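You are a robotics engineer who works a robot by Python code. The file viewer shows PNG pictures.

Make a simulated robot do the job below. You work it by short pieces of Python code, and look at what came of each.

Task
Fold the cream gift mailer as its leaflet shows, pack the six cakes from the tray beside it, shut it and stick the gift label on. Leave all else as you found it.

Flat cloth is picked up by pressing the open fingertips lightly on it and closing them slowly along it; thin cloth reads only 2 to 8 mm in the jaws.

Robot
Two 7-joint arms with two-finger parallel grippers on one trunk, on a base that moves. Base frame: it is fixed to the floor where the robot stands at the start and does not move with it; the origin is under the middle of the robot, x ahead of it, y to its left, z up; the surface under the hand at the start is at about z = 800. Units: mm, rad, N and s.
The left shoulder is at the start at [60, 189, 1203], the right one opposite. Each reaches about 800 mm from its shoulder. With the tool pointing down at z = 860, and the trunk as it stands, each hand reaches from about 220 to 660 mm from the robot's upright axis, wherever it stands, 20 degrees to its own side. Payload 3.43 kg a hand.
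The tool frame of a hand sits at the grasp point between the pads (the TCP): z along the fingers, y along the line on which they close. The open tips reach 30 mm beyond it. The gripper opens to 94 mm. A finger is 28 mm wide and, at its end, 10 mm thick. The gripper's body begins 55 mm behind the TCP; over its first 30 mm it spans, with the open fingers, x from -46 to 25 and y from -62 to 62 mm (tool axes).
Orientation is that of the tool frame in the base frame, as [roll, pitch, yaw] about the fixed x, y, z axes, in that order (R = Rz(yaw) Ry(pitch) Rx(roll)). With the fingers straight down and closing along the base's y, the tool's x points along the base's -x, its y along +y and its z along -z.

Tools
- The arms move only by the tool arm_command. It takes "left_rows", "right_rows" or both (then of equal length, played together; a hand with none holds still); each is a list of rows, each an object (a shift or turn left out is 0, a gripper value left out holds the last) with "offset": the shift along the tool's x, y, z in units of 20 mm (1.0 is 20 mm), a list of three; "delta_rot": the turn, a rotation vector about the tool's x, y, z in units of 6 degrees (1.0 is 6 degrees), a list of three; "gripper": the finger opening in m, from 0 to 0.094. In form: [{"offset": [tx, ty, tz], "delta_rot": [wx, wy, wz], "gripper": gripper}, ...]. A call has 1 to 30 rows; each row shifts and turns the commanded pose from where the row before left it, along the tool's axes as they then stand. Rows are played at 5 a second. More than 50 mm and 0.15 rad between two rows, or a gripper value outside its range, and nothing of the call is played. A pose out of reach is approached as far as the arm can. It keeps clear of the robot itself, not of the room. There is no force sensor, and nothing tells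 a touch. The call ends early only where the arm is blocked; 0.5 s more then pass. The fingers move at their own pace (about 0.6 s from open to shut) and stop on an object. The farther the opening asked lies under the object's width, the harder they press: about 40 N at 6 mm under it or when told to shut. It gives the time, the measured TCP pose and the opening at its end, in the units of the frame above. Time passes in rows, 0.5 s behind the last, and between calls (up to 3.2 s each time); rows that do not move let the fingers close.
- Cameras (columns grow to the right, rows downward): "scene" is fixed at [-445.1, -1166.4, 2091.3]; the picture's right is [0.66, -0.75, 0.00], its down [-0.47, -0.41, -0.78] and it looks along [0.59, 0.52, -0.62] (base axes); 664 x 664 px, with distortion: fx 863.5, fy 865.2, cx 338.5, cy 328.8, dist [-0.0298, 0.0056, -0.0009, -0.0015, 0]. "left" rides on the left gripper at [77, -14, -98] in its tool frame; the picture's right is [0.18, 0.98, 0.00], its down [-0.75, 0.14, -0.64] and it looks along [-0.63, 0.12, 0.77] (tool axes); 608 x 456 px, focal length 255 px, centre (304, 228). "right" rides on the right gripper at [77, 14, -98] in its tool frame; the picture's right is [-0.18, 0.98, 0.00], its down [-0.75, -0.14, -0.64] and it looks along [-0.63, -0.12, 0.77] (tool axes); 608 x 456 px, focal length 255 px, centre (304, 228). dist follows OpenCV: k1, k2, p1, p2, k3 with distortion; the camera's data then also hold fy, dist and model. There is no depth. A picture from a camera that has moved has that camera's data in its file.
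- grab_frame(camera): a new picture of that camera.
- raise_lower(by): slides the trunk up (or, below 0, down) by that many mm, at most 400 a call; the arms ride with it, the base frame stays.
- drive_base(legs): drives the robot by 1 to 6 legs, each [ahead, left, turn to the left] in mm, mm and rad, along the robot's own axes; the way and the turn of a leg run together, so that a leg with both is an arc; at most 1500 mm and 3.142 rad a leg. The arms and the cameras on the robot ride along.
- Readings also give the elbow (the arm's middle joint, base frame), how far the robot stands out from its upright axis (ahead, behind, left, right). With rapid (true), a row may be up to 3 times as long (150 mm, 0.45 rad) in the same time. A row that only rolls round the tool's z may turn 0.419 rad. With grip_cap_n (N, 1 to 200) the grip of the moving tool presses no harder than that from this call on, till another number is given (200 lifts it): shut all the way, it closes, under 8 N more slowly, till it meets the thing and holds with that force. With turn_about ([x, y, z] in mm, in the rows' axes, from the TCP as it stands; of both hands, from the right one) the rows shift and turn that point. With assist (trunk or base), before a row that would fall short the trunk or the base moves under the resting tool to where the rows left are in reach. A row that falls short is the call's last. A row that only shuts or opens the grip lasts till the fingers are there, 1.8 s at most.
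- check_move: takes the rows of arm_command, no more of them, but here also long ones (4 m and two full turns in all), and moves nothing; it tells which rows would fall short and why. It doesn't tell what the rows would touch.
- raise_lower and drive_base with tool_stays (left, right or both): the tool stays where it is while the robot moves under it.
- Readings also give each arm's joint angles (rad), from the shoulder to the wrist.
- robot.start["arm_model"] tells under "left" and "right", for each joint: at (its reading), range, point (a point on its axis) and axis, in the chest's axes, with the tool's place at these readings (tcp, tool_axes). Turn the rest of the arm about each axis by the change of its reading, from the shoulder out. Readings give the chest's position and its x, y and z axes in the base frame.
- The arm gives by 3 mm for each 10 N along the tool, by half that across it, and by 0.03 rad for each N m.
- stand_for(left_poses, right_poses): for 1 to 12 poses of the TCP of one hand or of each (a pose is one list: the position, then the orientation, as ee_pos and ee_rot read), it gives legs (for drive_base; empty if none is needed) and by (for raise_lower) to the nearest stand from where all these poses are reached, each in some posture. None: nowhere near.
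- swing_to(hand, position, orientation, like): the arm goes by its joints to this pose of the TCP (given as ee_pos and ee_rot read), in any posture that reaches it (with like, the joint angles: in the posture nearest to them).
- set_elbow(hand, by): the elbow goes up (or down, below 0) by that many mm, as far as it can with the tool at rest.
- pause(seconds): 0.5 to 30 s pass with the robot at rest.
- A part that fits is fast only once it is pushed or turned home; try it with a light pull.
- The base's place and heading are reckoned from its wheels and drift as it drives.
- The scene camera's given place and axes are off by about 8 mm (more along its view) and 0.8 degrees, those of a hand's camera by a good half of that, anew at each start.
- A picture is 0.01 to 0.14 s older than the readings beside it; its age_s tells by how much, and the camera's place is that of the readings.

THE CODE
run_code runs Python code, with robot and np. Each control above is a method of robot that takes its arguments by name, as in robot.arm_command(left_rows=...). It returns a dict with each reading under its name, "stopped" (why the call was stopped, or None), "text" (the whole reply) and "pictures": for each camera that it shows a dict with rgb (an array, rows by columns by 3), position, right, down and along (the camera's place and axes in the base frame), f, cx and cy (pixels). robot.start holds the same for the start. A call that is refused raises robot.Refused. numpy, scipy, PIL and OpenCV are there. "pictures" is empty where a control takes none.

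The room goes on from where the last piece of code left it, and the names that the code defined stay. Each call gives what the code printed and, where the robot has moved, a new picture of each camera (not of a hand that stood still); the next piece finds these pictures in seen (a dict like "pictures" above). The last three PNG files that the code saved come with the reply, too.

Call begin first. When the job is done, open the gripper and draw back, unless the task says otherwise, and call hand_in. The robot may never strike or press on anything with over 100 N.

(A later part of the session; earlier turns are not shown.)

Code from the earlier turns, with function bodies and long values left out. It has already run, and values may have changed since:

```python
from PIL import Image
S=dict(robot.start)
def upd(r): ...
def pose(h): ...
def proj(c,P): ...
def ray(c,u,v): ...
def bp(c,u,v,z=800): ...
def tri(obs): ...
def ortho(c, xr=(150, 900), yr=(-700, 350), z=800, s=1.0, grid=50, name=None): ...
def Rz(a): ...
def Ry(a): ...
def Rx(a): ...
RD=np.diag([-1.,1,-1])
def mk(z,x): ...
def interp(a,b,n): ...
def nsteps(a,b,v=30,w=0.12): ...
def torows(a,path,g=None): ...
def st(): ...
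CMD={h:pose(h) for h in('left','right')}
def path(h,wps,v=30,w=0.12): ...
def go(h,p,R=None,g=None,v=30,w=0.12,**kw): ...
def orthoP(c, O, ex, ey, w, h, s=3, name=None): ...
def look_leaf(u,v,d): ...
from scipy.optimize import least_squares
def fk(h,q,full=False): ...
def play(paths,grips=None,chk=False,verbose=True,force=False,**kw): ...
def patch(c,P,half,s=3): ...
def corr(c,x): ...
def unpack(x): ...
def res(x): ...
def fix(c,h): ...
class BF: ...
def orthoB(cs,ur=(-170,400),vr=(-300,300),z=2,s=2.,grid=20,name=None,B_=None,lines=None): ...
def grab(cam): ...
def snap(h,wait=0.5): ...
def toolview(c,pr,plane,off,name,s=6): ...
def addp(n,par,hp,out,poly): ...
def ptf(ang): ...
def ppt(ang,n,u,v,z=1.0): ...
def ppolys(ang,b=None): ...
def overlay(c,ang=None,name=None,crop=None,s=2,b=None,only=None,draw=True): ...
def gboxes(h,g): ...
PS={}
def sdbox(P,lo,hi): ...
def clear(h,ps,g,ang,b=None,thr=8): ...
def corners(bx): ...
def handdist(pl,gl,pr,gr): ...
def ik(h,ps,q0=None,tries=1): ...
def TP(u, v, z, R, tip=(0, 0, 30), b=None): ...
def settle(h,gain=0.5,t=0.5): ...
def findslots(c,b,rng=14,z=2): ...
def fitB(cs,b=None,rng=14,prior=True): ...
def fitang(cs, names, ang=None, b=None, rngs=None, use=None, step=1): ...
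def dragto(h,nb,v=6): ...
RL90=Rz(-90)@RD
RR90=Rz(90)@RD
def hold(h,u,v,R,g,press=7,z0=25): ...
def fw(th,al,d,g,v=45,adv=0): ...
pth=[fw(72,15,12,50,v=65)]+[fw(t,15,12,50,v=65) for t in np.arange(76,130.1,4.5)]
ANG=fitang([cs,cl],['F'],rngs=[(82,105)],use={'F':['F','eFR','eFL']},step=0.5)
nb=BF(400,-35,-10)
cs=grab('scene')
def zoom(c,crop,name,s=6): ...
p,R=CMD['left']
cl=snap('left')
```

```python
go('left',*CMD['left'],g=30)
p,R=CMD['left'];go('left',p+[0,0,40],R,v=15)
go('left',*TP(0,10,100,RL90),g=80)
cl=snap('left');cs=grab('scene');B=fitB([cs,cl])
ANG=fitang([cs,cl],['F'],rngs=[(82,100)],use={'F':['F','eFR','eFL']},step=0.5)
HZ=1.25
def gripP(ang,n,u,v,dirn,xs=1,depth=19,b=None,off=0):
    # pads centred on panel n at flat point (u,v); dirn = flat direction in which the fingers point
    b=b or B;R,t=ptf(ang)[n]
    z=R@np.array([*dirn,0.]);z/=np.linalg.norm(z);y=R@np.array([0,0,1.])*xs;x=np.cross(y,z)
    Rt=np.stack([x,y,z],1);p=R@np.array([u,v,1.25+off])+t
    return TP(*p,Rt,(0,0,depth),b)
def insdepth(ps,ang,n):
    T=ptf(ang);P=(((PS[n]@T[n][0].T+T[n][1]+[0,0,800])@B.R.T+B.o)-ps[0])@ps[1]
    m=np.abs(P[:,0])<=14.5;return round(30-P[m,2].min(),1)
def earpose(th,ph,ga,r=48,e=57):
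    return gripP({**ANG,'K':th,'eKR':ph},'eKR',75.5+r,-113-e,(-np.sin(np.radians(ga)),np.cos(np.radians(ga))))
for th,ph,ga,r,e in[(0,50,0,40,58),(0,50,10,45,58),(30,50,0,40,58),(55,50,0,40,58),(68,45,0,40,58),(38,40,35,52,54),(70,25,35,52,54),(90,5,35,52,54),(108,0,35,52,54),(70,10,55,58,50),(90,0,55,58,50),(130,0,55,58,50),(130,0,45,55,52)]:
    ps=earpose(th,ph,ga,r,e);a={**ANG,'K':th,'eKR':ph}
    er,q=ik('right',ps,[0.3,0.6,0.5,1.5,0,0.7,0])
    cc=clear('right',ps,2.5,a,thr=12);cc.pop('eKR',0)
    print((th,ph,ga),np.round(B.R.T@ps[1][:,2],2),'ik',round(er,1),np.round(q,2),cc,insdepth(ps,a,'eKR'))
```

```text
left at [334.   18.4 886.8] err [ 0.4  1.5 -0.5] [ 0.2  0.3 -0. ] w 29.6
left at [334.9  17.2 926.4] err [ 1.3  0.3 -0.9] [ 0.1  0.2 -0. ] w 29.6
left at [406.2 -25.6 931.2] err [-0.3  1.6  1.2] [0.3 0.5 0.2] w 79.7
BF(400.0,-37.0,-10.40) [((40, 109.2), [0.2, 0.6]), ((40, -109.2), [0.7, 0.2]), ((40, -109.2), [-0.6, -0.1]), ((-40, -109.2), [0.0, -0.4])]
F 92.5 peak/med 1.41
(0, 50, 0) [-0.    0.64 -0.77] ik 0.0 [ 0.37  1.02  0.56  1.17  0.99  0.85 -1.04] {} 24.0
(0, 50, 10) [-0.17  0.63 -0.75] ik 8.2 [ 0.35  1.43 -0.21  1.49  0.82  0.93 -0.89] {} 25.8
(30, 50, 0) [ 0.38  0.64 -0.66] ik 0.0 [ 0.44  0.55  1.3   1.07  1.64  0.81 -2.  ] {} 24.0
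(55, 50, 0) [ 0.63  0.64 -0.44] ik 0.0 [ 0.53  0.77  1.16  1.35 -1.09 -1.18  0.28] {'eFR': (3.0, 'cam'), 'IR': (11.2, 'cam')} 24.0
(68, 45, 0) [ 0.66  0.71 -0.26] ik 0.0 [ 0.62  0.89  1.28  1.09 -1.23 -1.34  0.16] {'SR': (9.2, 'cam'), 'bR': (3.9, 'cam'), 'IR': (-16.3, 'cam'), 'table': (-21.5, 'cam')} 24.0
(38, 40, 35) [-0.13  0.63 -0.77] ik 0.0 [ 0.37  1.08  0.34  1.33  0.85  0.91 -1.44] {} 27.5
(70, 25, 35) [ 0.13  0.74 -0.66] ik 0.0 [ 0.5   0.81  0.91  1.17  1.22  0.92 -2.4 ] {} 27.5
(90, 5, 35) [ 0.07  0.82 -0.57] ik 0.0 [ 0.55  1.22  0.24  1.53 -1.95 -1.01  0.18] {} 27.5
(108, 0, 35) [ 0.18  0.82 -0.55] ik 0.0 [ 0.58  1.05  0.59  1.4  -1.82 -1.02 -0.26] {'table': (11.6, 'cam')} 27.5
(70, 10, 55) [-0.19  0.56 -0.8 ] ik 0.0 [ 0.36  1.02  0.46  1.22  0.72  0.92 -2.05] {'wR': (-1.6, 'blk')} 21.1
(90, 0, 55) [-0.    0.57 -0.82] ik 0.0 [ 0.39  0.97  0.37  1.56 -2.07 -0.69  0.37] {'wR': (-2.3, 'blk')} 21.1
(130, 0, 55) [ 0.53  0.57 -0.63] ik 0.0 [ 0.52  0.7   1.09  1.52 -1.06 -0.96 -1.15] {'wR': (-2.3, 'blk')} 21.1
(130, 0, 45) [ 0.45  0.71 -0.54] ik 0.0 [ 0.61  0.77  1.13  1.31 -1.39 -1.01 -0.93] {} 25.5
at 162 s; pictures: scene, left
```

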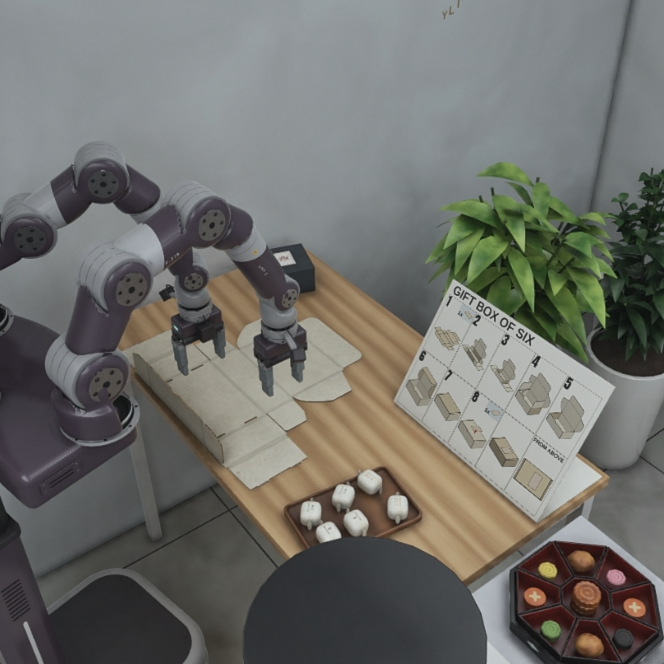

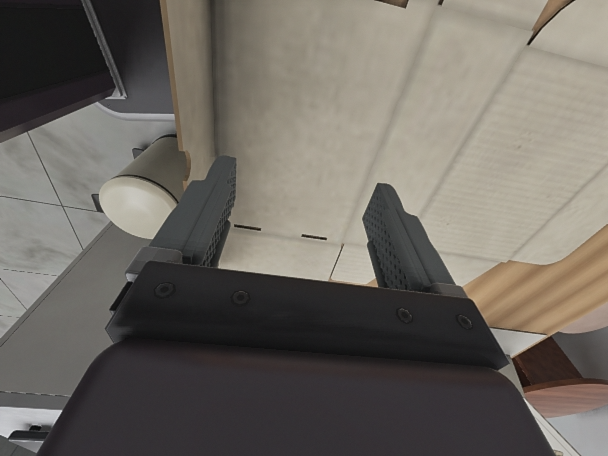

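```python
def earpose(th,ph,ga,r=48,e=57,xs=1,off=0):
    return gripP({**ANG,'K':th,'eKR':ph},'eKR',75.5+r,-113-e,(-np.sin(np.radians(ga)),np.cos(np.radians(ga))),xs,off=off)
for xs,ga,r,e in((-1,30,52,58),(-1,36,54,57),(1,40,55,55)):
    print('---',xs,ga)
    q=None
    for th,ph in[(0,42),(20,38),(45,28),(70,12),(90,0),(110,0),(130,0)]:
        ps=earpose(th,ph,ga,r,e,xs);a={**ANG,'K':th,'eKR':ph}
        if q is None:
            o=[x for x in ik('right',ps,tries=14) if x[1][5]<0];er,q=min(o,key=lambda x:x[0])
        else: er,q=ik('right',ps,q)
        cc=clear('right',ps,2.5,a,thr=14);cc.pop('eKR',0)
        print((th,ph),np.round(B.R.T@ps[1][:,2],2),'ik',round(er,1),np.round(q,2),cc,insdepth(ps,a,'eKR'),np.round(ps[0]-205*ps[1][:,2]))
```

```text
--- -1 30
(0, 42) [-0.5   0.64 -0.58] ik 5.6 [ 0.34  1.97 -0.21  0.34 -2.53 -1.78 -0.5 ] {} 24.5 [ 581. -376.  970.]
(20, 38) [-0.29  0.68 -0.67] ik 33.7 [ 0.38  2.25 -0.42  0.06 -2.46 -1.88 -0.65] {} 24.5 [ 517. -375. 1003.]
(45, 28) [-0.07  0.76 -0.64] ik 72.0 [ 0.46  2.3  -0.42  0.06 -2.33 -1.85 -1.13] {} 24.5 [ 445. -386. 1001.]
(70, 12) [-0.    0.85 -0.53] ik 73.6 [ 0.53  2.37 -0.42  0.06 -2.2  -1.87 -1.72] {} 24.5 [ 416. -405.  973.]
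(90, 0) [-0.    0.87 -0.5 ] ik 73.6 [ 0.55  2.39 -0.42  0.06 -2.18 -1.89 -2.14] {} 24.5 [ 408. -410.  965.]
(110, 0) [ 0.17  0.87 -0.47] ik 100.1 [ 0.61  2.46 -0.42  0.06 -2.08 -1.86 -2.54] {} 24.5 [ 353. -399.  955.]
(130, 0) [ 0.32  0.87 -0.38] ik 112.1 [ 0.67  2.57 -0.42  0.06 -1.94 -1.84 -2.97] {} 24.5 [ 305. -391.  927.]
--- -1 36
(0, 42) [-0.59  0.6  -0.54] ik 21.5 [ 0.32  1.96 -0.21  0.34 -2.57 -1.81 -0.49] {} 23.8 [ 605. -369.  961.]
(20, 38) [-0.38  0.64 -0.67] ik 20.1 [ 0.35  2.23 -0.42  0.06 -2.51 -1.91 -0.64] {} 23.8 [ 542. -369. 1003.]
(45, 28) [-0.15  0.71 -0.68] ik 65.0 [ 0.42  2.27 -0.42  0.06 -2.41 -1.87 -1.09] {} 23.8 [ 467. -378. 1012.]
(70, 12) [-0.04  0.79 -0.61] ik 76.8 [ 0.49  2.33 -0.42  0.06 -2.29 -1.87 -1.67] {} 23.8 [ 428. -394.  993.]
(90, 0) [-0.    0.81 -0.59] ik 83.8 [ 0.52  2.35 -0.42  0.06 -2.25 -1.87 -2.1 ] {} 23.8 [ 411. -396.  987.]
(110, 0) [ 0.2   0.81 -0.55] ik 115.3 [ 0.59  2.43 -0.42  0.06 -2.13 -1.83 -2.5 ] {} 23.8 [ 348. -385.  976.]
(130, 0) [ 0.38  0.81 -0.45] ik 129.8 [ 0.68  2.57 -0.42  0.06 -1.95 -1.8  -2.97] {} 23.8 [ 293. -375.  943.]
--- 1 40
(0, 42) [-0.64  0.57 -0.51] ik 32.0 [ 0.31  1.96 -0.21  0.34 -2.59 -1.83  2.65] {} 24.2 [ 619. -363.  953.]
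(20, 38) [-0.44  0.6  -0.66] ik 10.9 [ 0.33  2.22 -0.42  0.06 -2.55 -1.93  2.51] {} 24.2 [ 559. -363. 1000.]
(45, 28) [-0.2   0.68 -0.71] ik 59.8 [ 0.4   2.25 -0.42  0.06 -2.46 -1.88  2.08] {} 24.2 [ 482. -370. 1017.]
(70, 12) [-0.07  0.75 -0.66] ik 78.5 [ 0.47  2.3  -0.42  0.06 -2.35 -1.87  1.51] {} 24.2 [ 437. -384. 1004.]
(90, 0) [-0.    0.77 -0.64] ik 90.4 [ 0.5   2.33 -0.42  0.06 -2.31 -1.86  1.07] {} 24.2 [ 413. -385. 1000.]
(110, 0) [ 0.22  0.77 -0.6 ] ik 125.2 [ 0.57  2.42 -0.42  0.06 -2.17 -1.81  0.67] {} 24.2 [ 346. -372.  988.]
(130, 0) [ 0.41  0.77 -0.49] ik 141.7 [ 0.67  2.57 -0.42  0.06 -1.96 -1.77  0.17] {'table': (6.8, 'cam')} 24.2 [ 287. -362.  954.]
at 162 s; pictures: none, as the robot has not moved
```

```python
ANG['F']=92
hold('left',0,0,RL90,80,press=7)
def liftpose(s,u0,vh,L,ph,be,d,g,adv=0,z0=1.25,dz=0):
    # s: side (+1 left,-1 right); flap hinged at |v|=vh with length L; outer pad at its edge
    t=np.radians(ph)
    R=Rx(-s*be)@RD
    return TP(u0,s*(vh+L*np.cos(t)+1.25*np.sin(t)-adv),z0+L*np.sin(t)-1.25*np.cos(t)+1.25+dz,R,(0,s*g/2,30-d))
a=liftpose(-1,113,113,71,0,3,0.75,94,adv=-6)
play({'right':path('right',[(a[0]+[0,0,90],a[1]),(a[0]+[0,0,8],a[1])],v=20)},{'right':94});settle('right',0.7)
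cr=snap('right',0);cs=grab('scene');cl=grab('left');B=fitB([cs,cr,cl])
print(handdist(CMD['left'],80,CMD['right'],94))
overlay(cr,name='o1.png',only=['K','eKR','SR','wR','lid'])
```

```text
left at [400.1 -34.8 855.4] err [0.1 2.2 0.4] [0.3 0.4 0.2] w 79.7
settle left [-0.4  1.1 -0.3] [0.11 0.3  0.15]
left at [399.  -34.7 833.5] err [-1.   2.3  8. ] [-0.2  0.1 -0.2] w 79.7
right at [ 483.2 -199.8  842.1] err [-1.8 -0.2  1.2] [0.1 0.  0.2] w 93.9
settle right [-1.5  0.7  0.4] [0.08 0.04 0.16]
BF(400.3,-37.3,-9.82) [((40, -109.2), [0.0, -0.0])]
(65.1, 'blk', 'cam')
at 170 s; pictures: scene, right, left, o1.png
```

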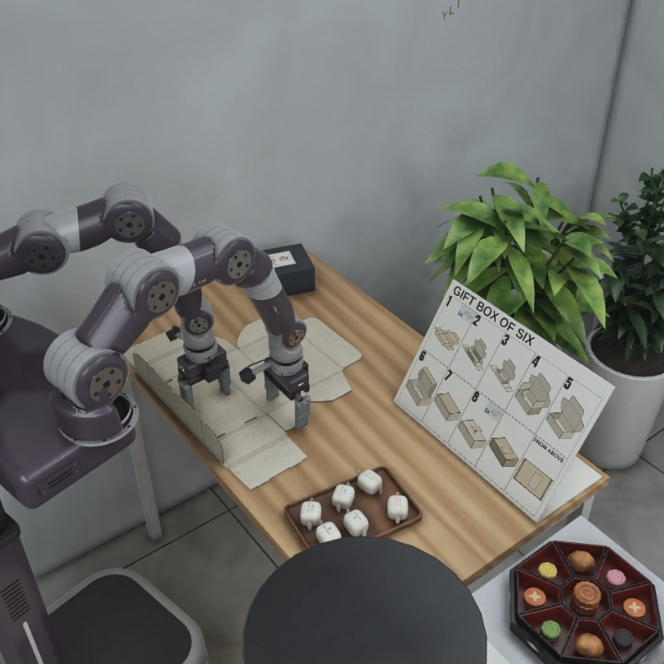

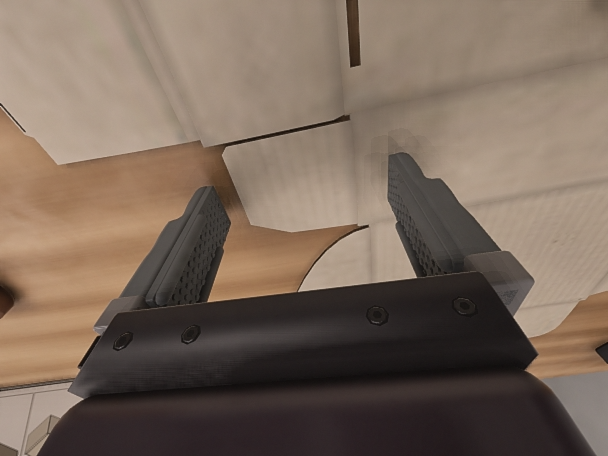

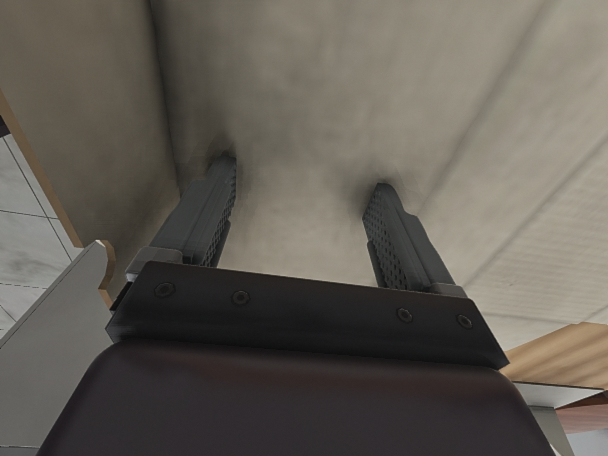

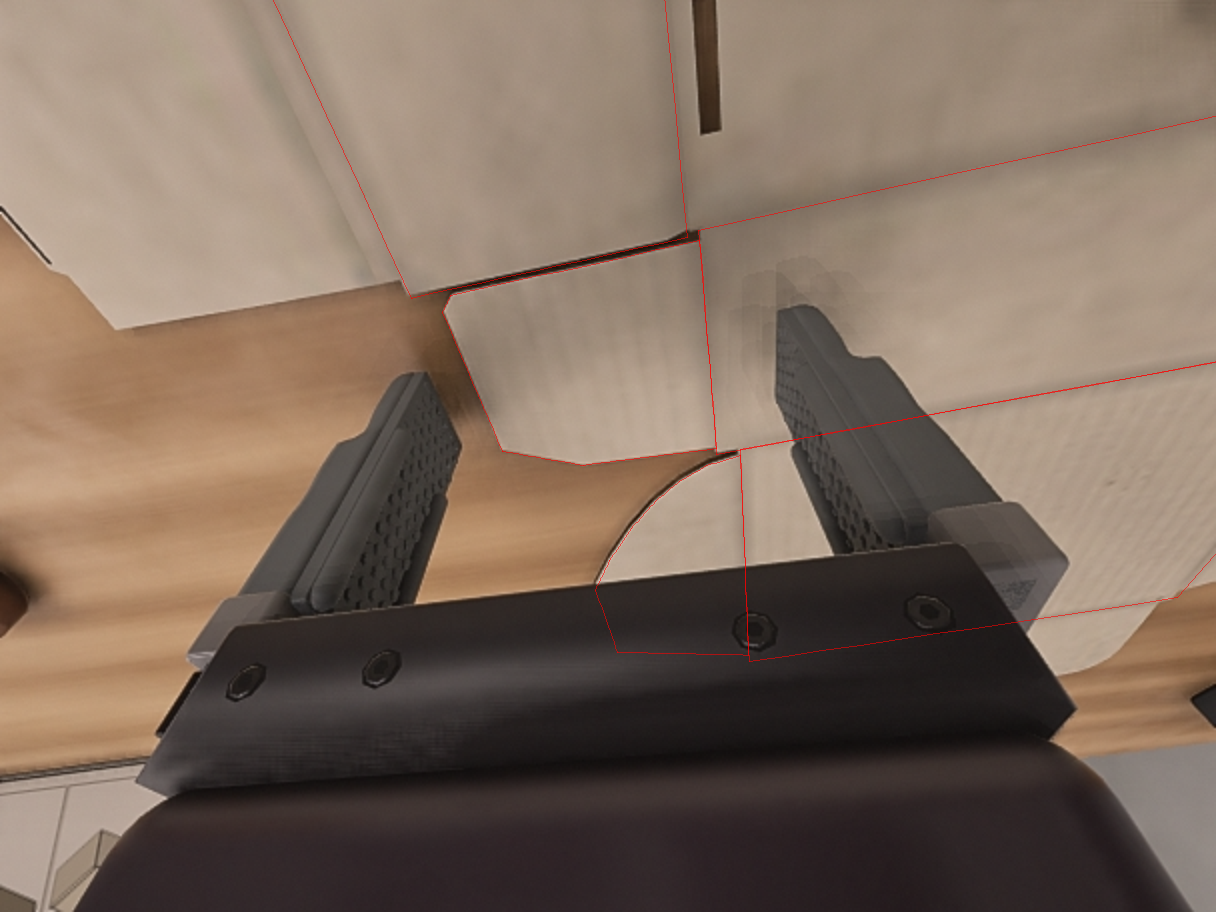

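```python
def fitB(cs,b=None,rng=14):
    b=b or B;obs=[]
    for c in cs: obs+=[(o,1.0 if c.get('hand') else 0.8) for o in findslots(c,b,rng)]
    def f(x):
        t=BF(*x);return np.concatenate([(t.w(*o[0],0)[:2]-o[1])*w for o,w in obs]+[(x-[b.o[0],b.o[1],b.a])*[0.02,0.02,0.3]])
    s=least_squares(f,[b.o[0],b.o[1],b.a],loss='soft_l1');nb=BF(*s.x)
    print(nb,[(o[0],np.round(nb.l([*o[1],0])[:2]-o[0],1).tolist()) for o,w in obs]);return nb
B=fitB([cs,cr],BF(400,-37,-10.3))
go('right',*liftpose(-1,110,113,71,0,3,0.75,94,adv=-4,dz=-1),v=3)
go('right',*liftpose(-1,110,113,71,0,3,0.75,94,adv=1.5,dz=-1),v=1.5)
cr0=snap('right',0)
phs=np.r_[1,2,np.arange(4,31,2.)]
pth=[liftpose(-1,110,113,71,p,np.interp(p,[0,6,30],[3,5,28]),np.interp(p,[0,20,30],[0.75,1,4]),94,adv=np.interp(p,[0,10,30],[1.5,1.8,1.5])) for p in phs]
play({'right':pth})
cr=snap('right');cs=grab('scene')
ANG=fitang([cs,cr],['eKR'],rngs=[(0,45)])
overlay(cr,name='o1.png',only=['K','eKR','SR','wR','lid']);zoom(cr0,(150,100,400,290),'o2.png',4)
```

```text
BF(401.2,-37.0,-10.29) [((40, -109.2), [0.0, 0.0])]
right at [ 484.6 -195.7  833.3] err [0.7 1.3 1.4] [0.1 0.  0.1] w 93.9
right at [ 484.7 -191.7  833. ] err [-0.2 -0.1  1.1] [-0.2  0.   0.1] w 93.9
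right at [ 484.1 -199.3  881.5] err [ 0.5 -0.6 -0.4] [ 0.1 -0.1 -0.1] w 93.9
eKR 2.0 peak/med 1.75
at 178 s; pictures: scene, right, o1.png, o2.png
```

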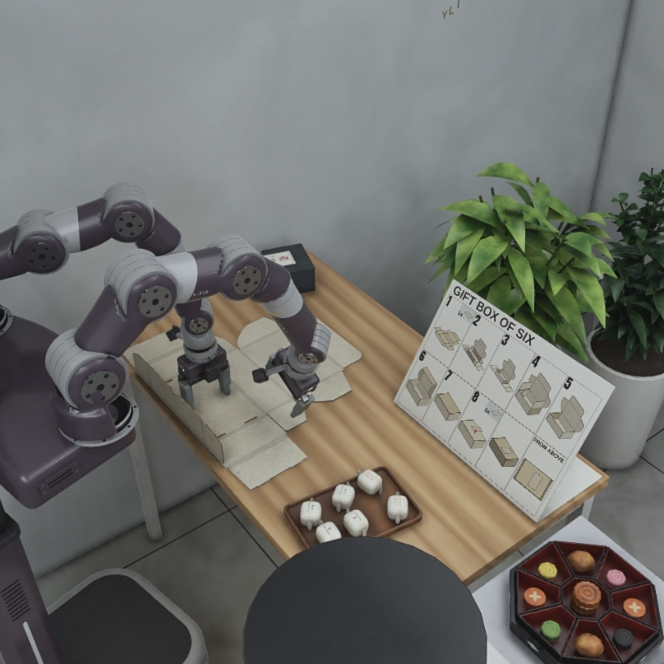

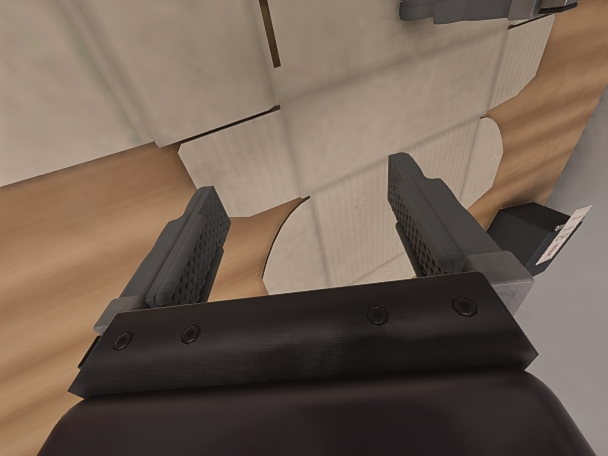

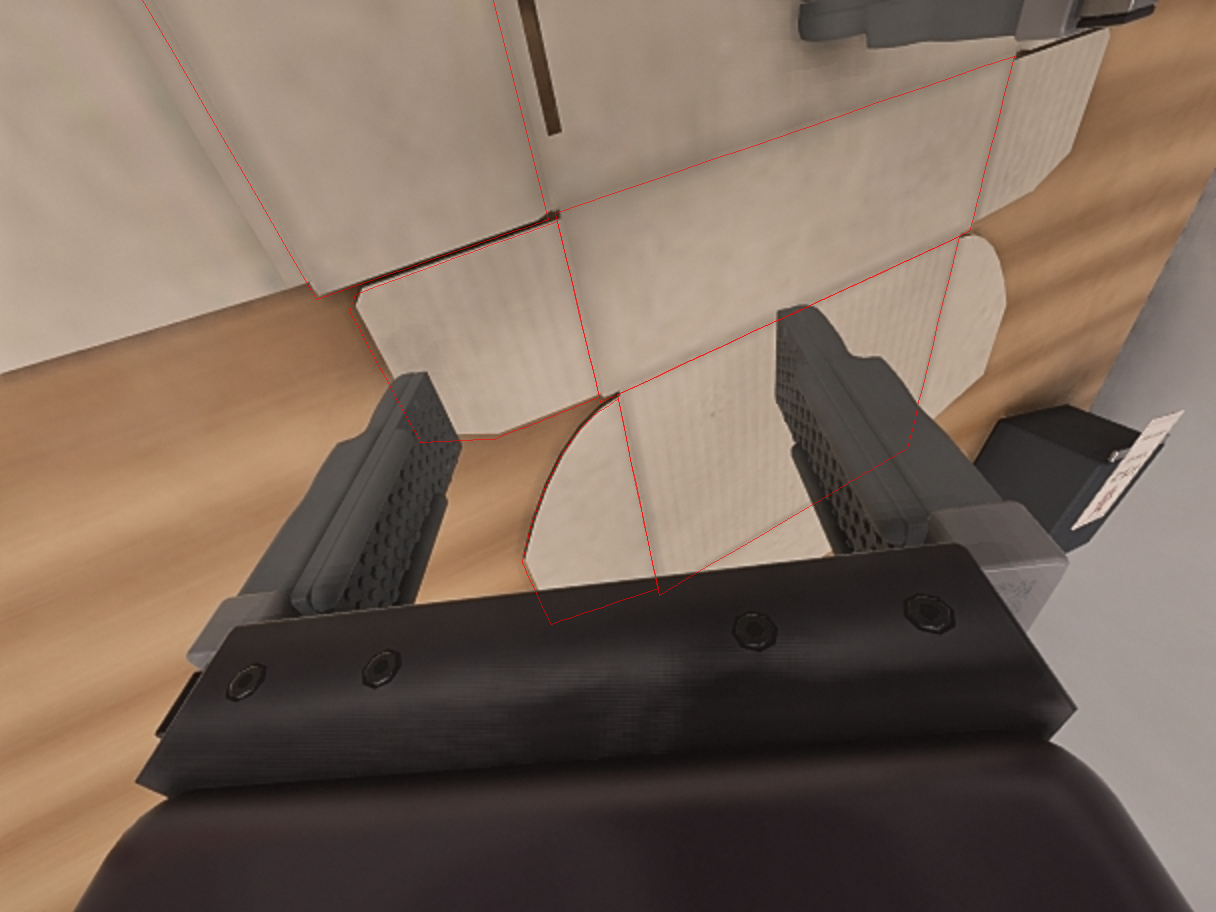

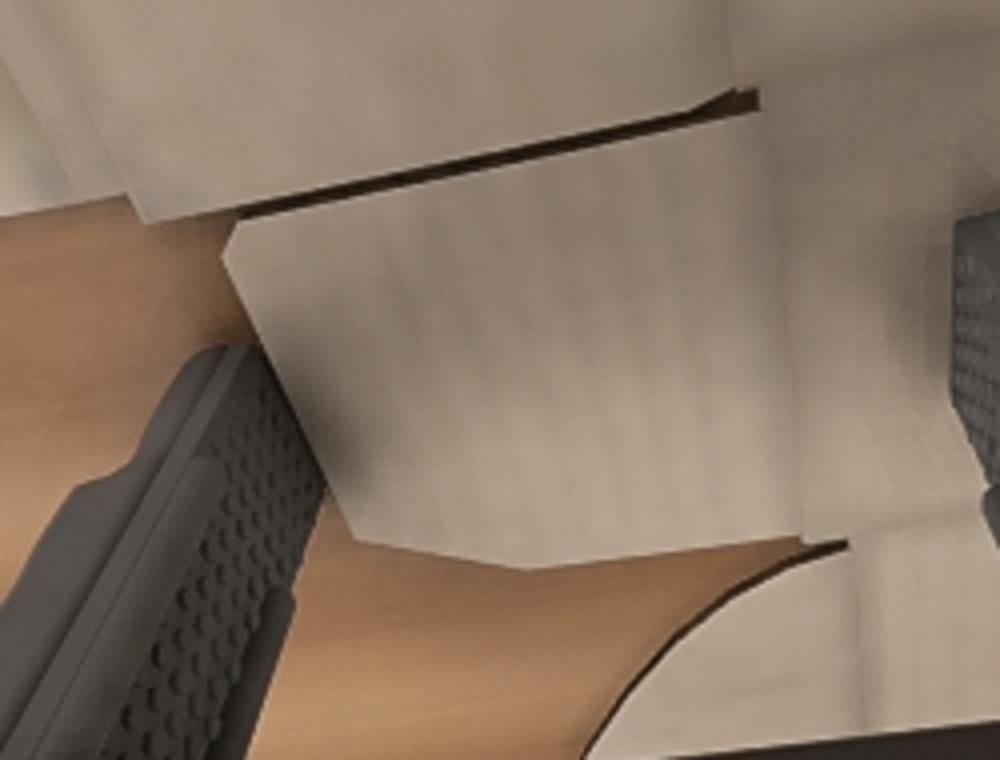

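```python
a=liftpose(-1,110,113,71,0,3,0.75,94,adv=-5)
play({'right':path('right',[(a[0]+[0,0,25],a[1]),(a[0]+[0,0,5],a[1])],v=10)});settle('right',0.5)
go('right',*liftpose(-1,110,113,71,0,3,0.75,94,adv=-3,dz=-1),v=2)
ims=[]
for adv in (1.5,3.5):
    go('right',*liftpose(-1,110,113,71,0,3,0.75,94,adv=adv,dz=-1),v=1.5);ims.append(snap('right'))
play({'right':[liftpose(-1,110,113,71,p,3,0.75,94,adv=3.5) for p in (1,2,3,4,5,6)]});ims.append(snap('right'))
def strip(cs,crop,name,s=4):
    w,h=crop[2]-crop[0],crop[3]-crop[1];o=Image.new('RGB',(int(w*s)*len(cs),int(h*s)))
    for i,c in enumerate(cs): o.paste(Image.fromarray(c['rgb']).crop(crop).resize((int(w*s),int(h*s)),Image.BICUBIC),(i*int(w*s),0))
    o.save(name)
strip(ims,(180,130,270,260),'o1.png',6)
```

```text
right at [ 483.2 -197.6  836.7] err [-0.5  0.4 -1.2] [ 0.  -0.3 -0.1] w 93.9
settle right [-0.8  0.7 -1.4] [ 0.03 -0.24 -0.06]
right at [ 484.9 -195.5  832.2] err [0.8 0.5 0.3] [-0.  -0.2 -0.2] w 93.8
right at [ 484.6 -193.1  832.7] err [-0.3 -1.5  0.8] [-0.2 -0.1 -0.1] w 93.9
right at [ 485.9 -191.7  833.4] err [ 0.6 -2.1  1.5] [-0.2 -0.1 -0.1] w 93.9
right at [ 485.7 -191.8  839.8] err [ 0.4 -2.4 -0.5] [-0.2 -0.3 -0.1] w 93.9
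at 185 s; pictures: scene, right, o1.png
```

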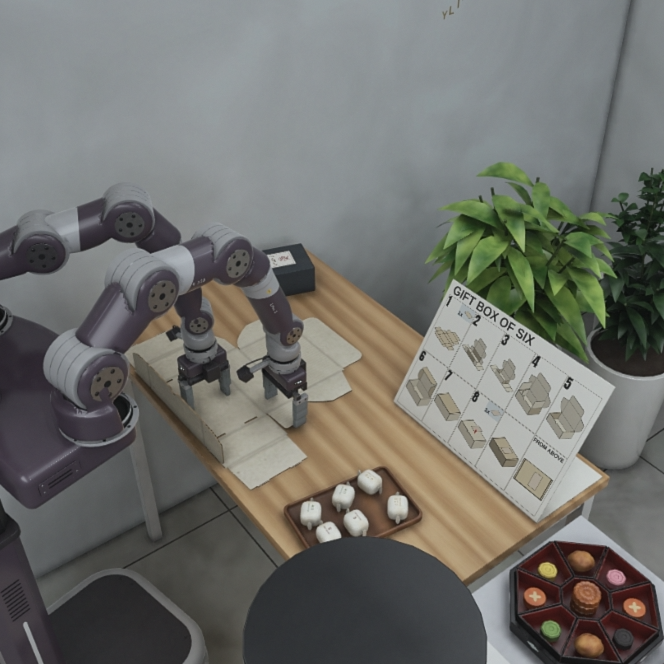

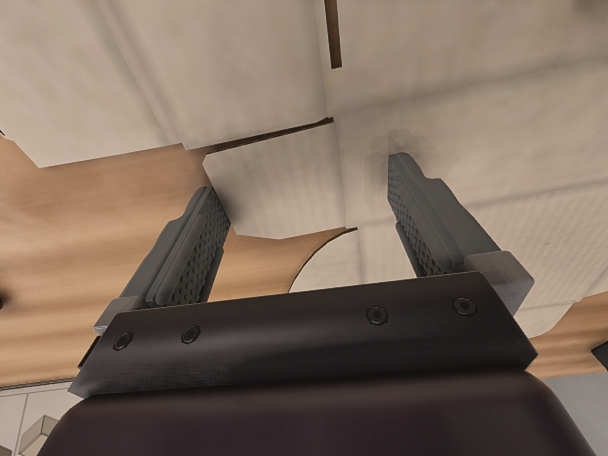

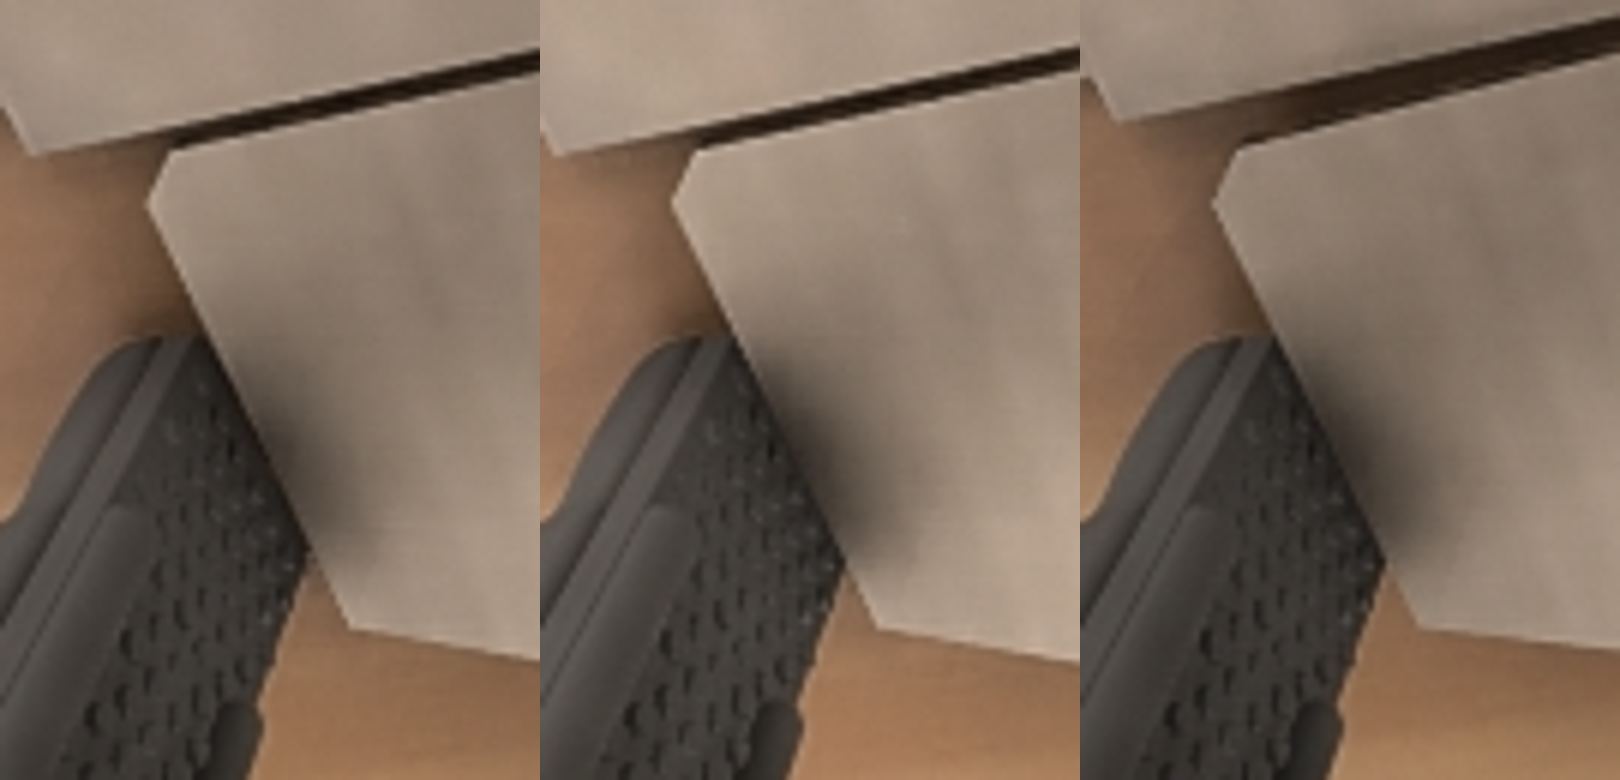

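```python
phs=np.arange(8,31,2.)
pth=[liftpose(-1,110,113,71,p,np.interp(p,[6,12,30],[3,6,28]),np.interp(p,[6,20,30],[0.75,1,3]),94,adv=np.interp(p,[6,30],[3.5,3.5])) for p in phs]
play({'right':pth})
cr=snap('right');cs=grab('scene');B=fitB([cs,cr])
ANG=fitang([cs,cr],['eKR'],rngs=[(0,45)])
overlay(cr,name='o1.png',only=['K','eKR','SR','wR','lid'])
```

```text
right at [ 483.9 -198.5  881.7] err [ 0.  -1.3 -1.1] [-0.  -0.3 -0.1] w 93.9
BF(401.7,-37.0,-10.29) [((40, -109.2), [0.0, 0.0])]
eKR 4.0 peak/med 1.76
at 188 s; pictures: scene, right, o1.png
```

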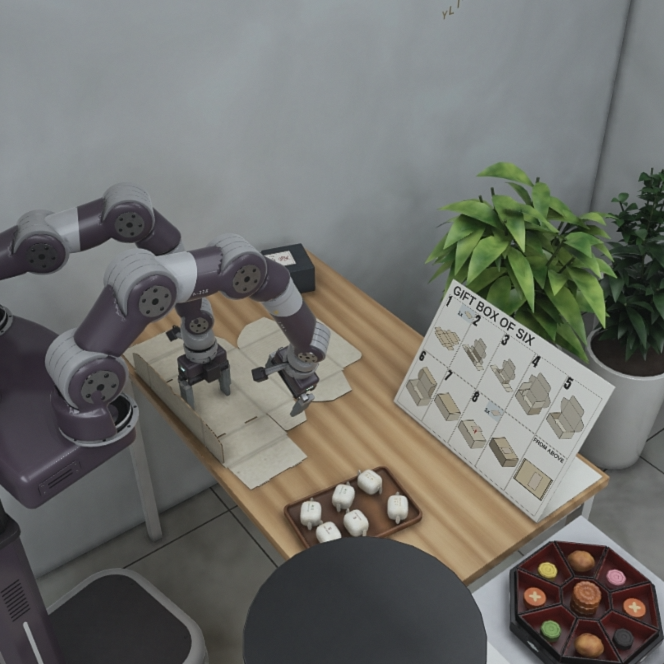

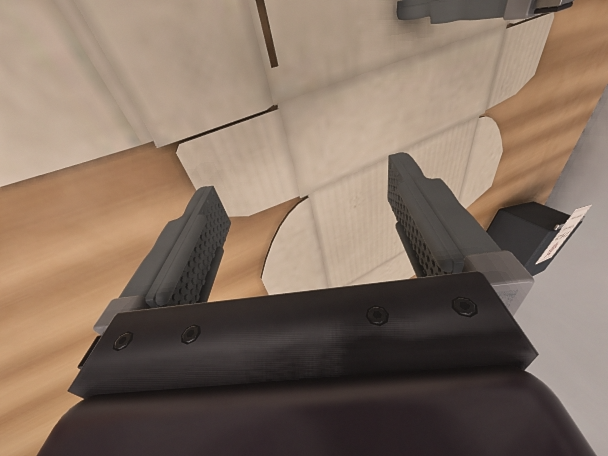

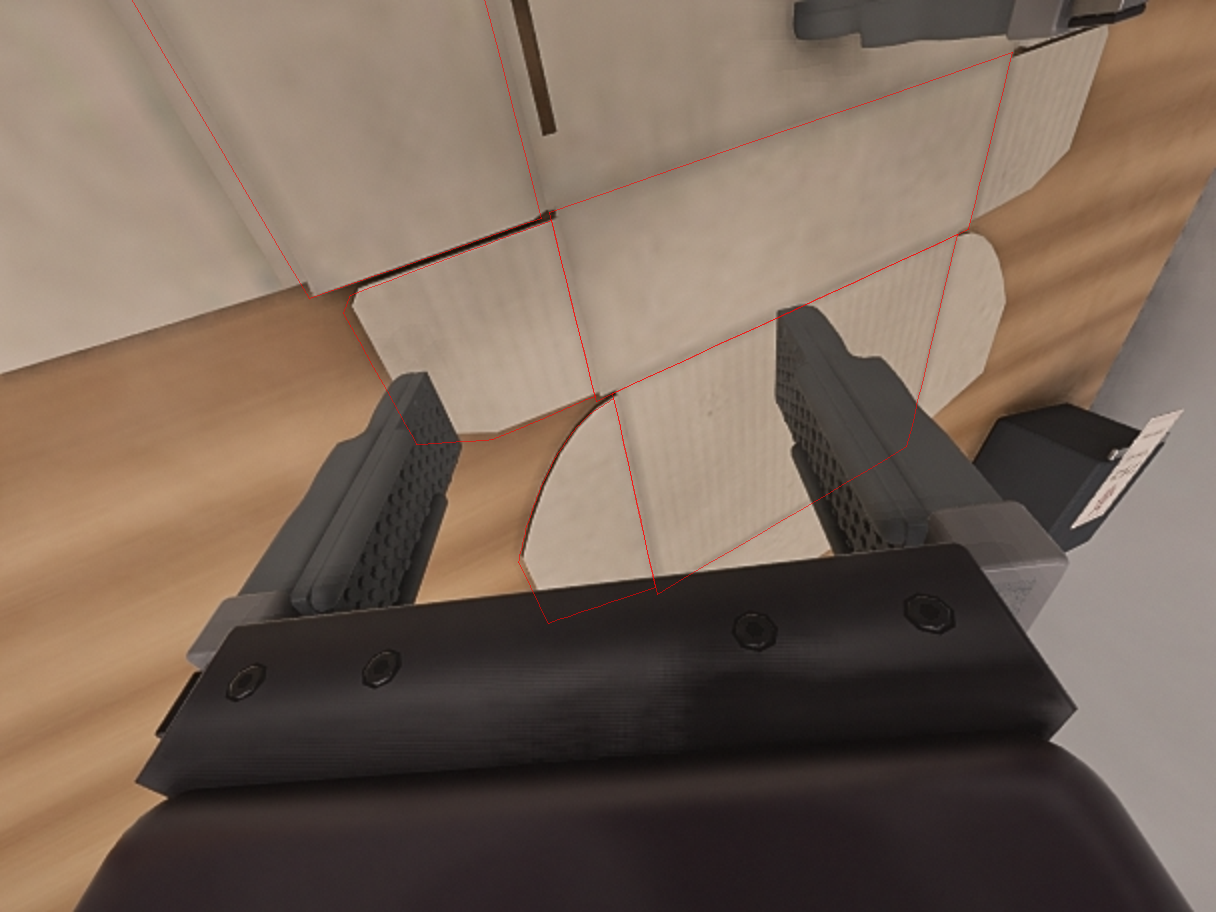

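```python
ANG['eKR']=0
a=liftpose(-1,110,113,71,0,3,0.75,94,adv=-3)
play({'right':path('right',[(a[0]+[0,0,25],a[1]),(a[0]+[0,0,5],a[1])],v=10)});settle('right',0.5)
a=liftpose(-1,110,113,71,0,3,0.75,94,adv=-3,dz=-0.8)
go('right',*a,v=2)
go('right',*a,g=60,grip_cap_n=4);ims=[snap('right')];print(S['right_gripper_width'])
for dz in (10,25):
    go('right',a[0]+[0,0,dz],a[1],v=2.5);ims.append(snap('right',0));print(S['right_gripper_width'])
strip(ims,(180,130,290,260),'o1.png',5)
cr=ims[-1];cs=grab('scene');B=fitB([cs,cr])
```

```text
right at [ 486.1 -196.   837.9] err [ 1.5 -0.1 -0. ] [-0.2  0.2 -0.1] w 93.9
settle right [ 1.4  0.2 -0.3] [-0.26  0.11 -0.06]
right at [ 485.3 -196.3  832.9] err [ 0.7 -0.4  0.8] [-0.  -0.2 -0.3] w 93.8
right at [ 485.5 -197.7  833. ] err [ 0.9 -1.8  0.9] [-0.4  0.1 -0. ] w 77.5
77.5
right at [ 486.8 -196.2  842.3] err [ 2.2 -0.3  0.2] [-0.  -0.1 -0.1] w 68.5
68.5
right at [ 484.8 -198.1  857.1] err [ 0.2 -2.2 -0. ] [ 0.1  0.1 -0.2] w 60.4
60.4
BF(401.7,-36.1,-10.28) [((40, -109.2), [-0.0, 0.0])]
at 201 s; pictures: scene, right, o1.png
```

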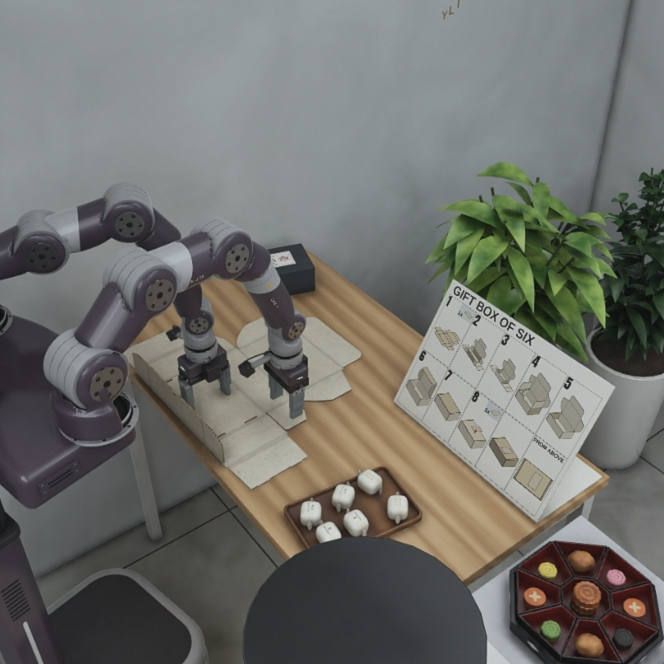

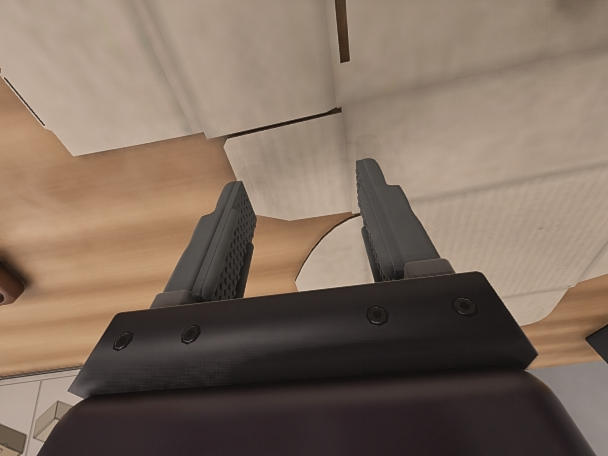

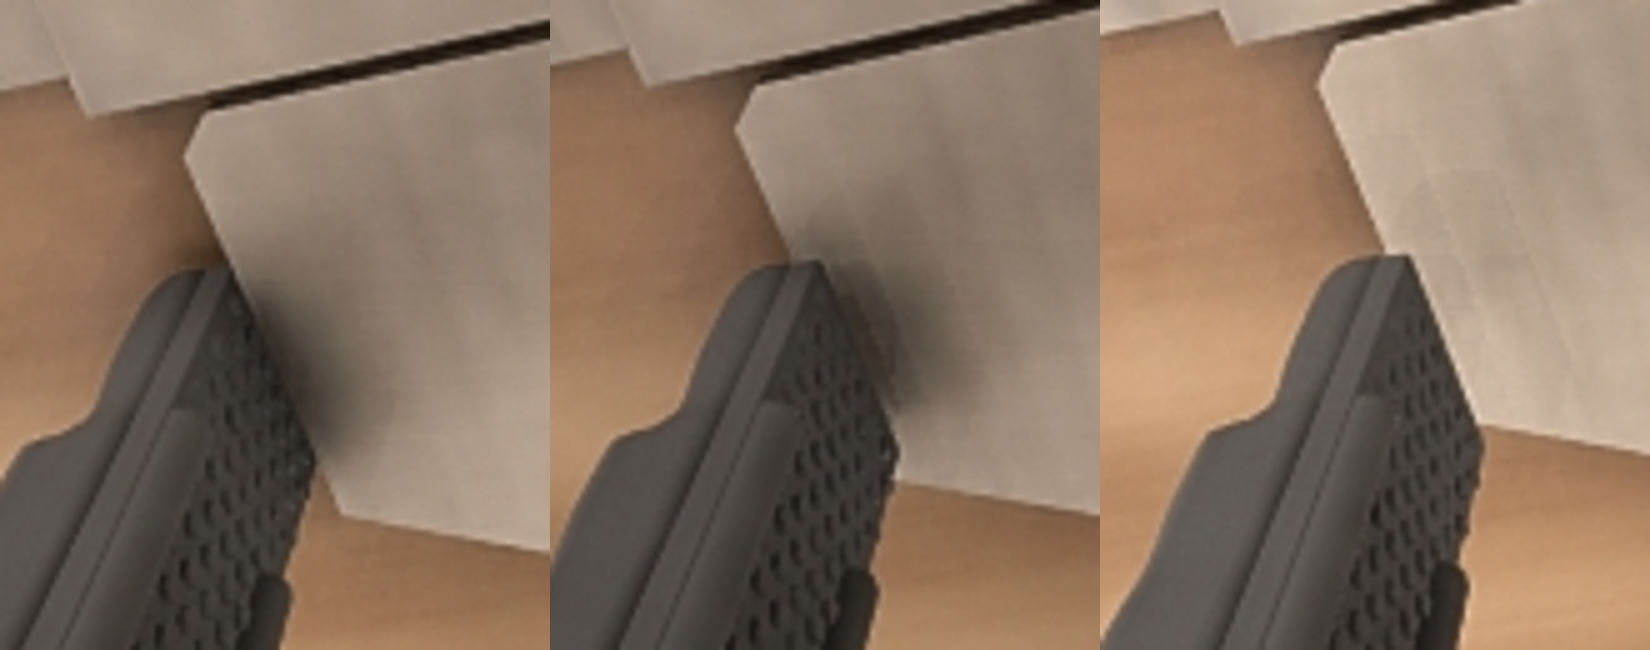

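```python
go('right',*TP(110,-230,70,Rx(30)@RD),g=40,grip_cap_n=30,v=20)
def unhold(h,dz=100):
    p,R=CMD[h];go(h,p+[0,0,14],R,v=5,verbose=False);go(h,p+[0,0,dz],R,v=25,verbose=False)
def pinchF(h,v,R,g=30,z=54):
    uu=-75.5-np.cos(np.radians(ANG['F']))*62
    go(h,*TP(uu,v,100,R),g=g,v=25,verbose=False);go(h,*TP(uu,v,z,R),v=12,verbose=False);settle(h)
    go(h,*CMD[h],g=0,grip_cap_n=30)
unhold('left',110)
cl=snap('left');cs=grab('scene');B=fitB([cs,cl])
pinchF('left',28,RL90)
pF=CMD['left']
go('left',pF[0]+[0,0,50],pF[1],v=5)
cr=snap('right');cs=grab('scene')
zoom(cs,(110,280,400,520),'o1.png',4)
```

```text
right at [ 466.2 -297.9  896.2] err [ 0.1 -1.1  0.2] [ 0.  -0.1 -0.1] w 40.3
BF(400.4,-35.0,-10.47) [((40, 109.2), [-0.1, -0.6]), ((40, -109.2), [1.6, -0.6]), ((40, -109.2), [-0.7, 0.7]), ((-40, -109.2), [-0.0, 0.1])]
settle left [-0.3  0.5 -0.2] [-0.02 -0.09  0.05]
left at [333.5   6.4 883.9] err [0.3 0.3 0. ] [ 0.1 -0.   0. ] w 2.9
left at [332.3   7.  934.4] err [-0.9  0.9  0.5] [0.1 0.1 0.1] w 2.3
at 214 s; pictures: scene, right, left, o1.png
```

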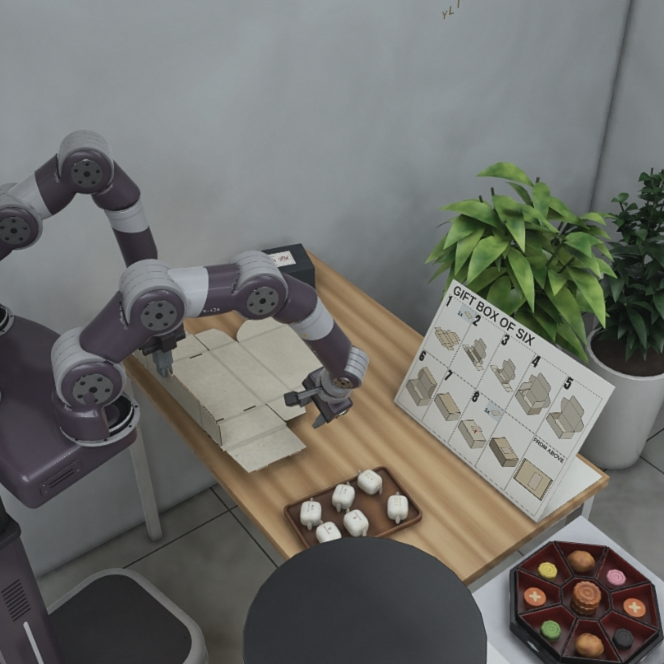

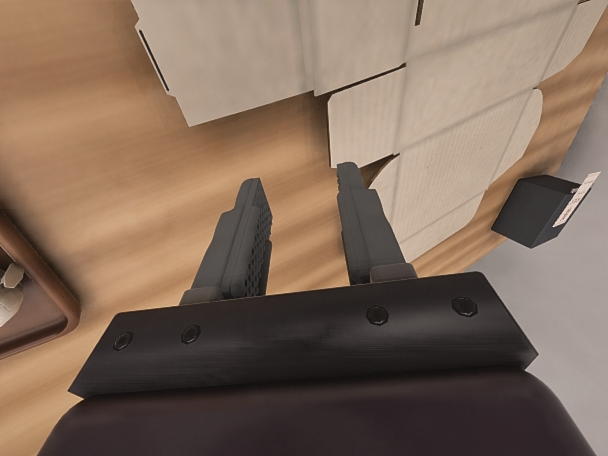

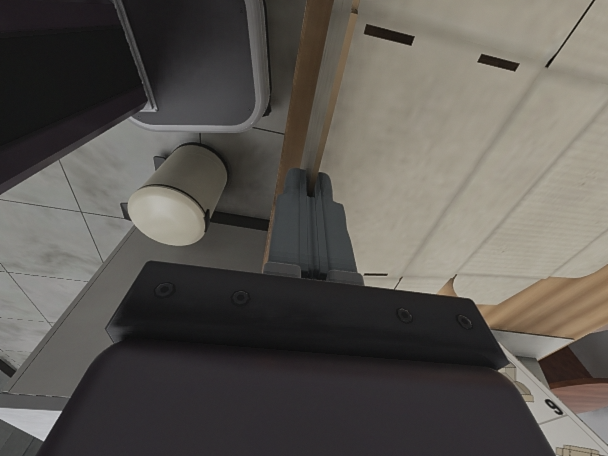

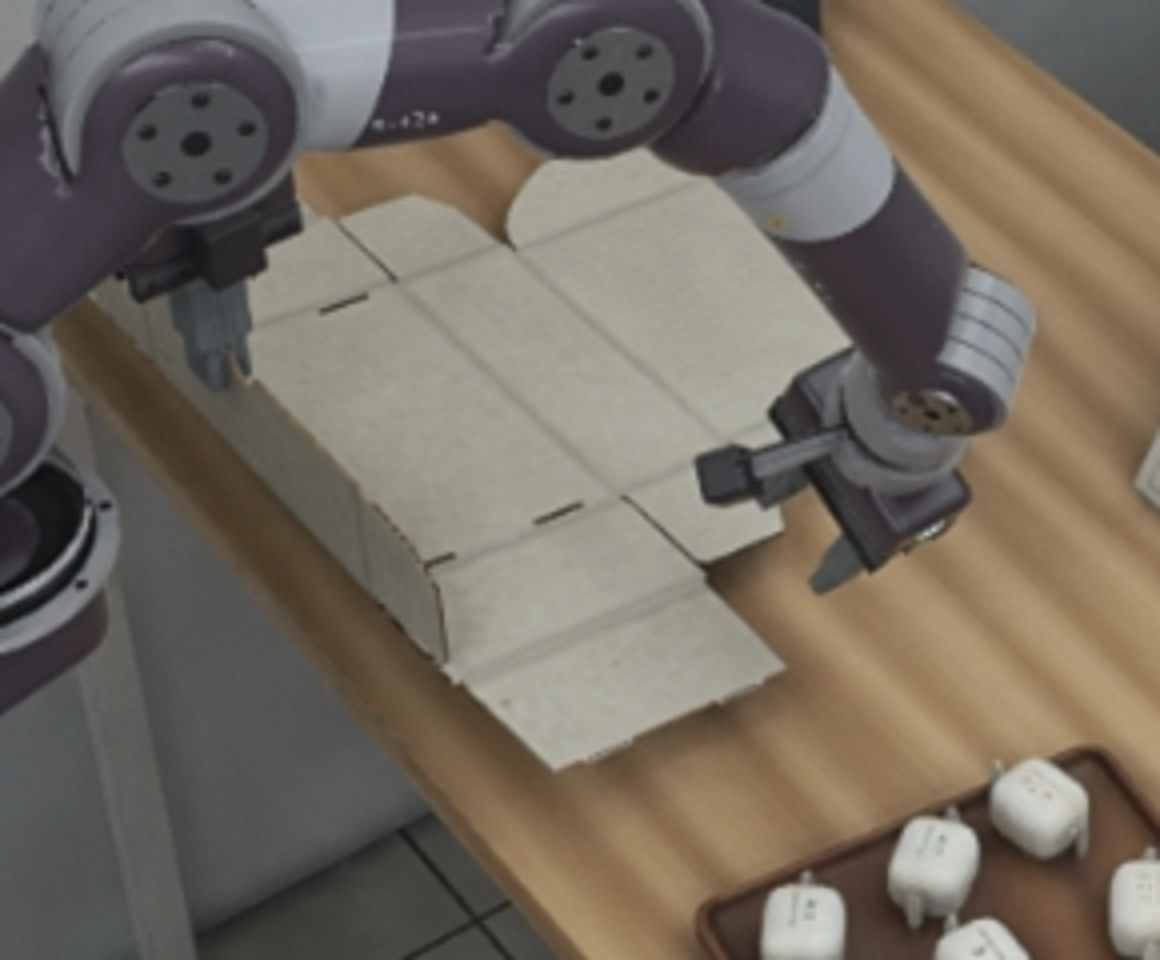

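```python
for o in ([(cr,328,99),(cs,286,419.5)],[(cr,331,167),(cs,305.3,412.3)],[(cr,189,126),(cs,305.7,446.3)]):
    p,e=tri(o);print(B.l(p),e)
```

```text
[  80.539 -187.799   37.001] [array([-0.4,  0.5]), array([-0.2, -0. ])]
[ 134.524 -182.381   21.395] [array([-0.2, -0.4]), array([ 0.1, -0.1])]
[  70.24  -270.848   31.765] [array([-0. , -0.6]), array([ 0.1, -0. ])]
at 214 s; pictures: none, as the robot has not moved
```

```python
Rt=Rx(45)@RD
play({'right':path('right',[TP(112,-215,40,Rt,(0,-30,30)),TP(112,-205,11,Rt,(0,-30,30))],v=12,w=0.06)},{'right':60});settle('right')
go('right',*TP(112,-173,11,Rt,(0,-30,30)),v=5)
c0=snap('right',0)
go('left',pF[0]+[0,0,0.5],pF[1],v=5)
go('left',*CMD['left'],g=30)
p,R=CMD['left'];go('left',p+[0,0,40],R,v=15)
go('left',*TP(0,0,100,RL90),g=80)
cl=snap('left');cs=grab('scene');B=fitB([cs,cl])
hold('left',0,0,RL90,80,press=7)
cr=snap('right');cs=grab('scene');B=fitB([cs,cr])
ANG=fitang([cs,cr],['eKR'],rngs=[(0,45)])
overlay(cr,name='o1.png',only=['K','eKR','SR','wR','lid'])
```

```text
right at [ 473.4 -258.4  854.1] err [ 0.1 -1.5  0.7] [0.  0.1 0.1] w 60.2
settle right [ 0.2 -1.6  0.7] [0.02 0.05 0.06]
right at [ 479.2 -225.8  853.7] err [ 0.1 -0.3  0.3] [0.  0.1 0.1] w 60.2
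left at [332.8   6.  884.5] err [-0.4 -0.1  0.1] [0.  0.  0.1] w 2.3
left at [333.1   5.8 884.8] err [-0.1 -0.3  0.4] [ 0.1  0.2 -0.4] w 30.7
left at [335.1   6.8 924.9] err [1.9 0.7 0.5] [ 0.1  0.1 -0.5] w 30.7
left at [401.1 -33.  931.7] err [0.7 2.  1.7] [ 0.2  0.3 -0.4] w 79.9
BF(402.3,-35.1,-10.43) [((40, 109.2), [0.3, 0.6]), ((40, -109.2), [1.2, 2.6]), ((40, -109.2), [-0.1, -0.7]), ((-40, -109.2), [-0.8, -0.7])]
left at [402.5 -34.9 855. ] err [0.2 0.2 0. ] [ 0.4  0.2 -0.4] w 79.9
settle left [ 0.7 -0.6  1.5] [ 0.25  0.1  -0.38]
left at [403.7 -35.3 832.8] err [ 1.4 -0.2  7.3] [-0.1 -0.  -0.1] w 79.9
BF(402.4,-33.6,-10.43) [((40, -109.2), [-0.0, 0.0])]
eKR 18.0 peak/med 1.54
at 229 s; pictures: scene, right, left, o1.png
```

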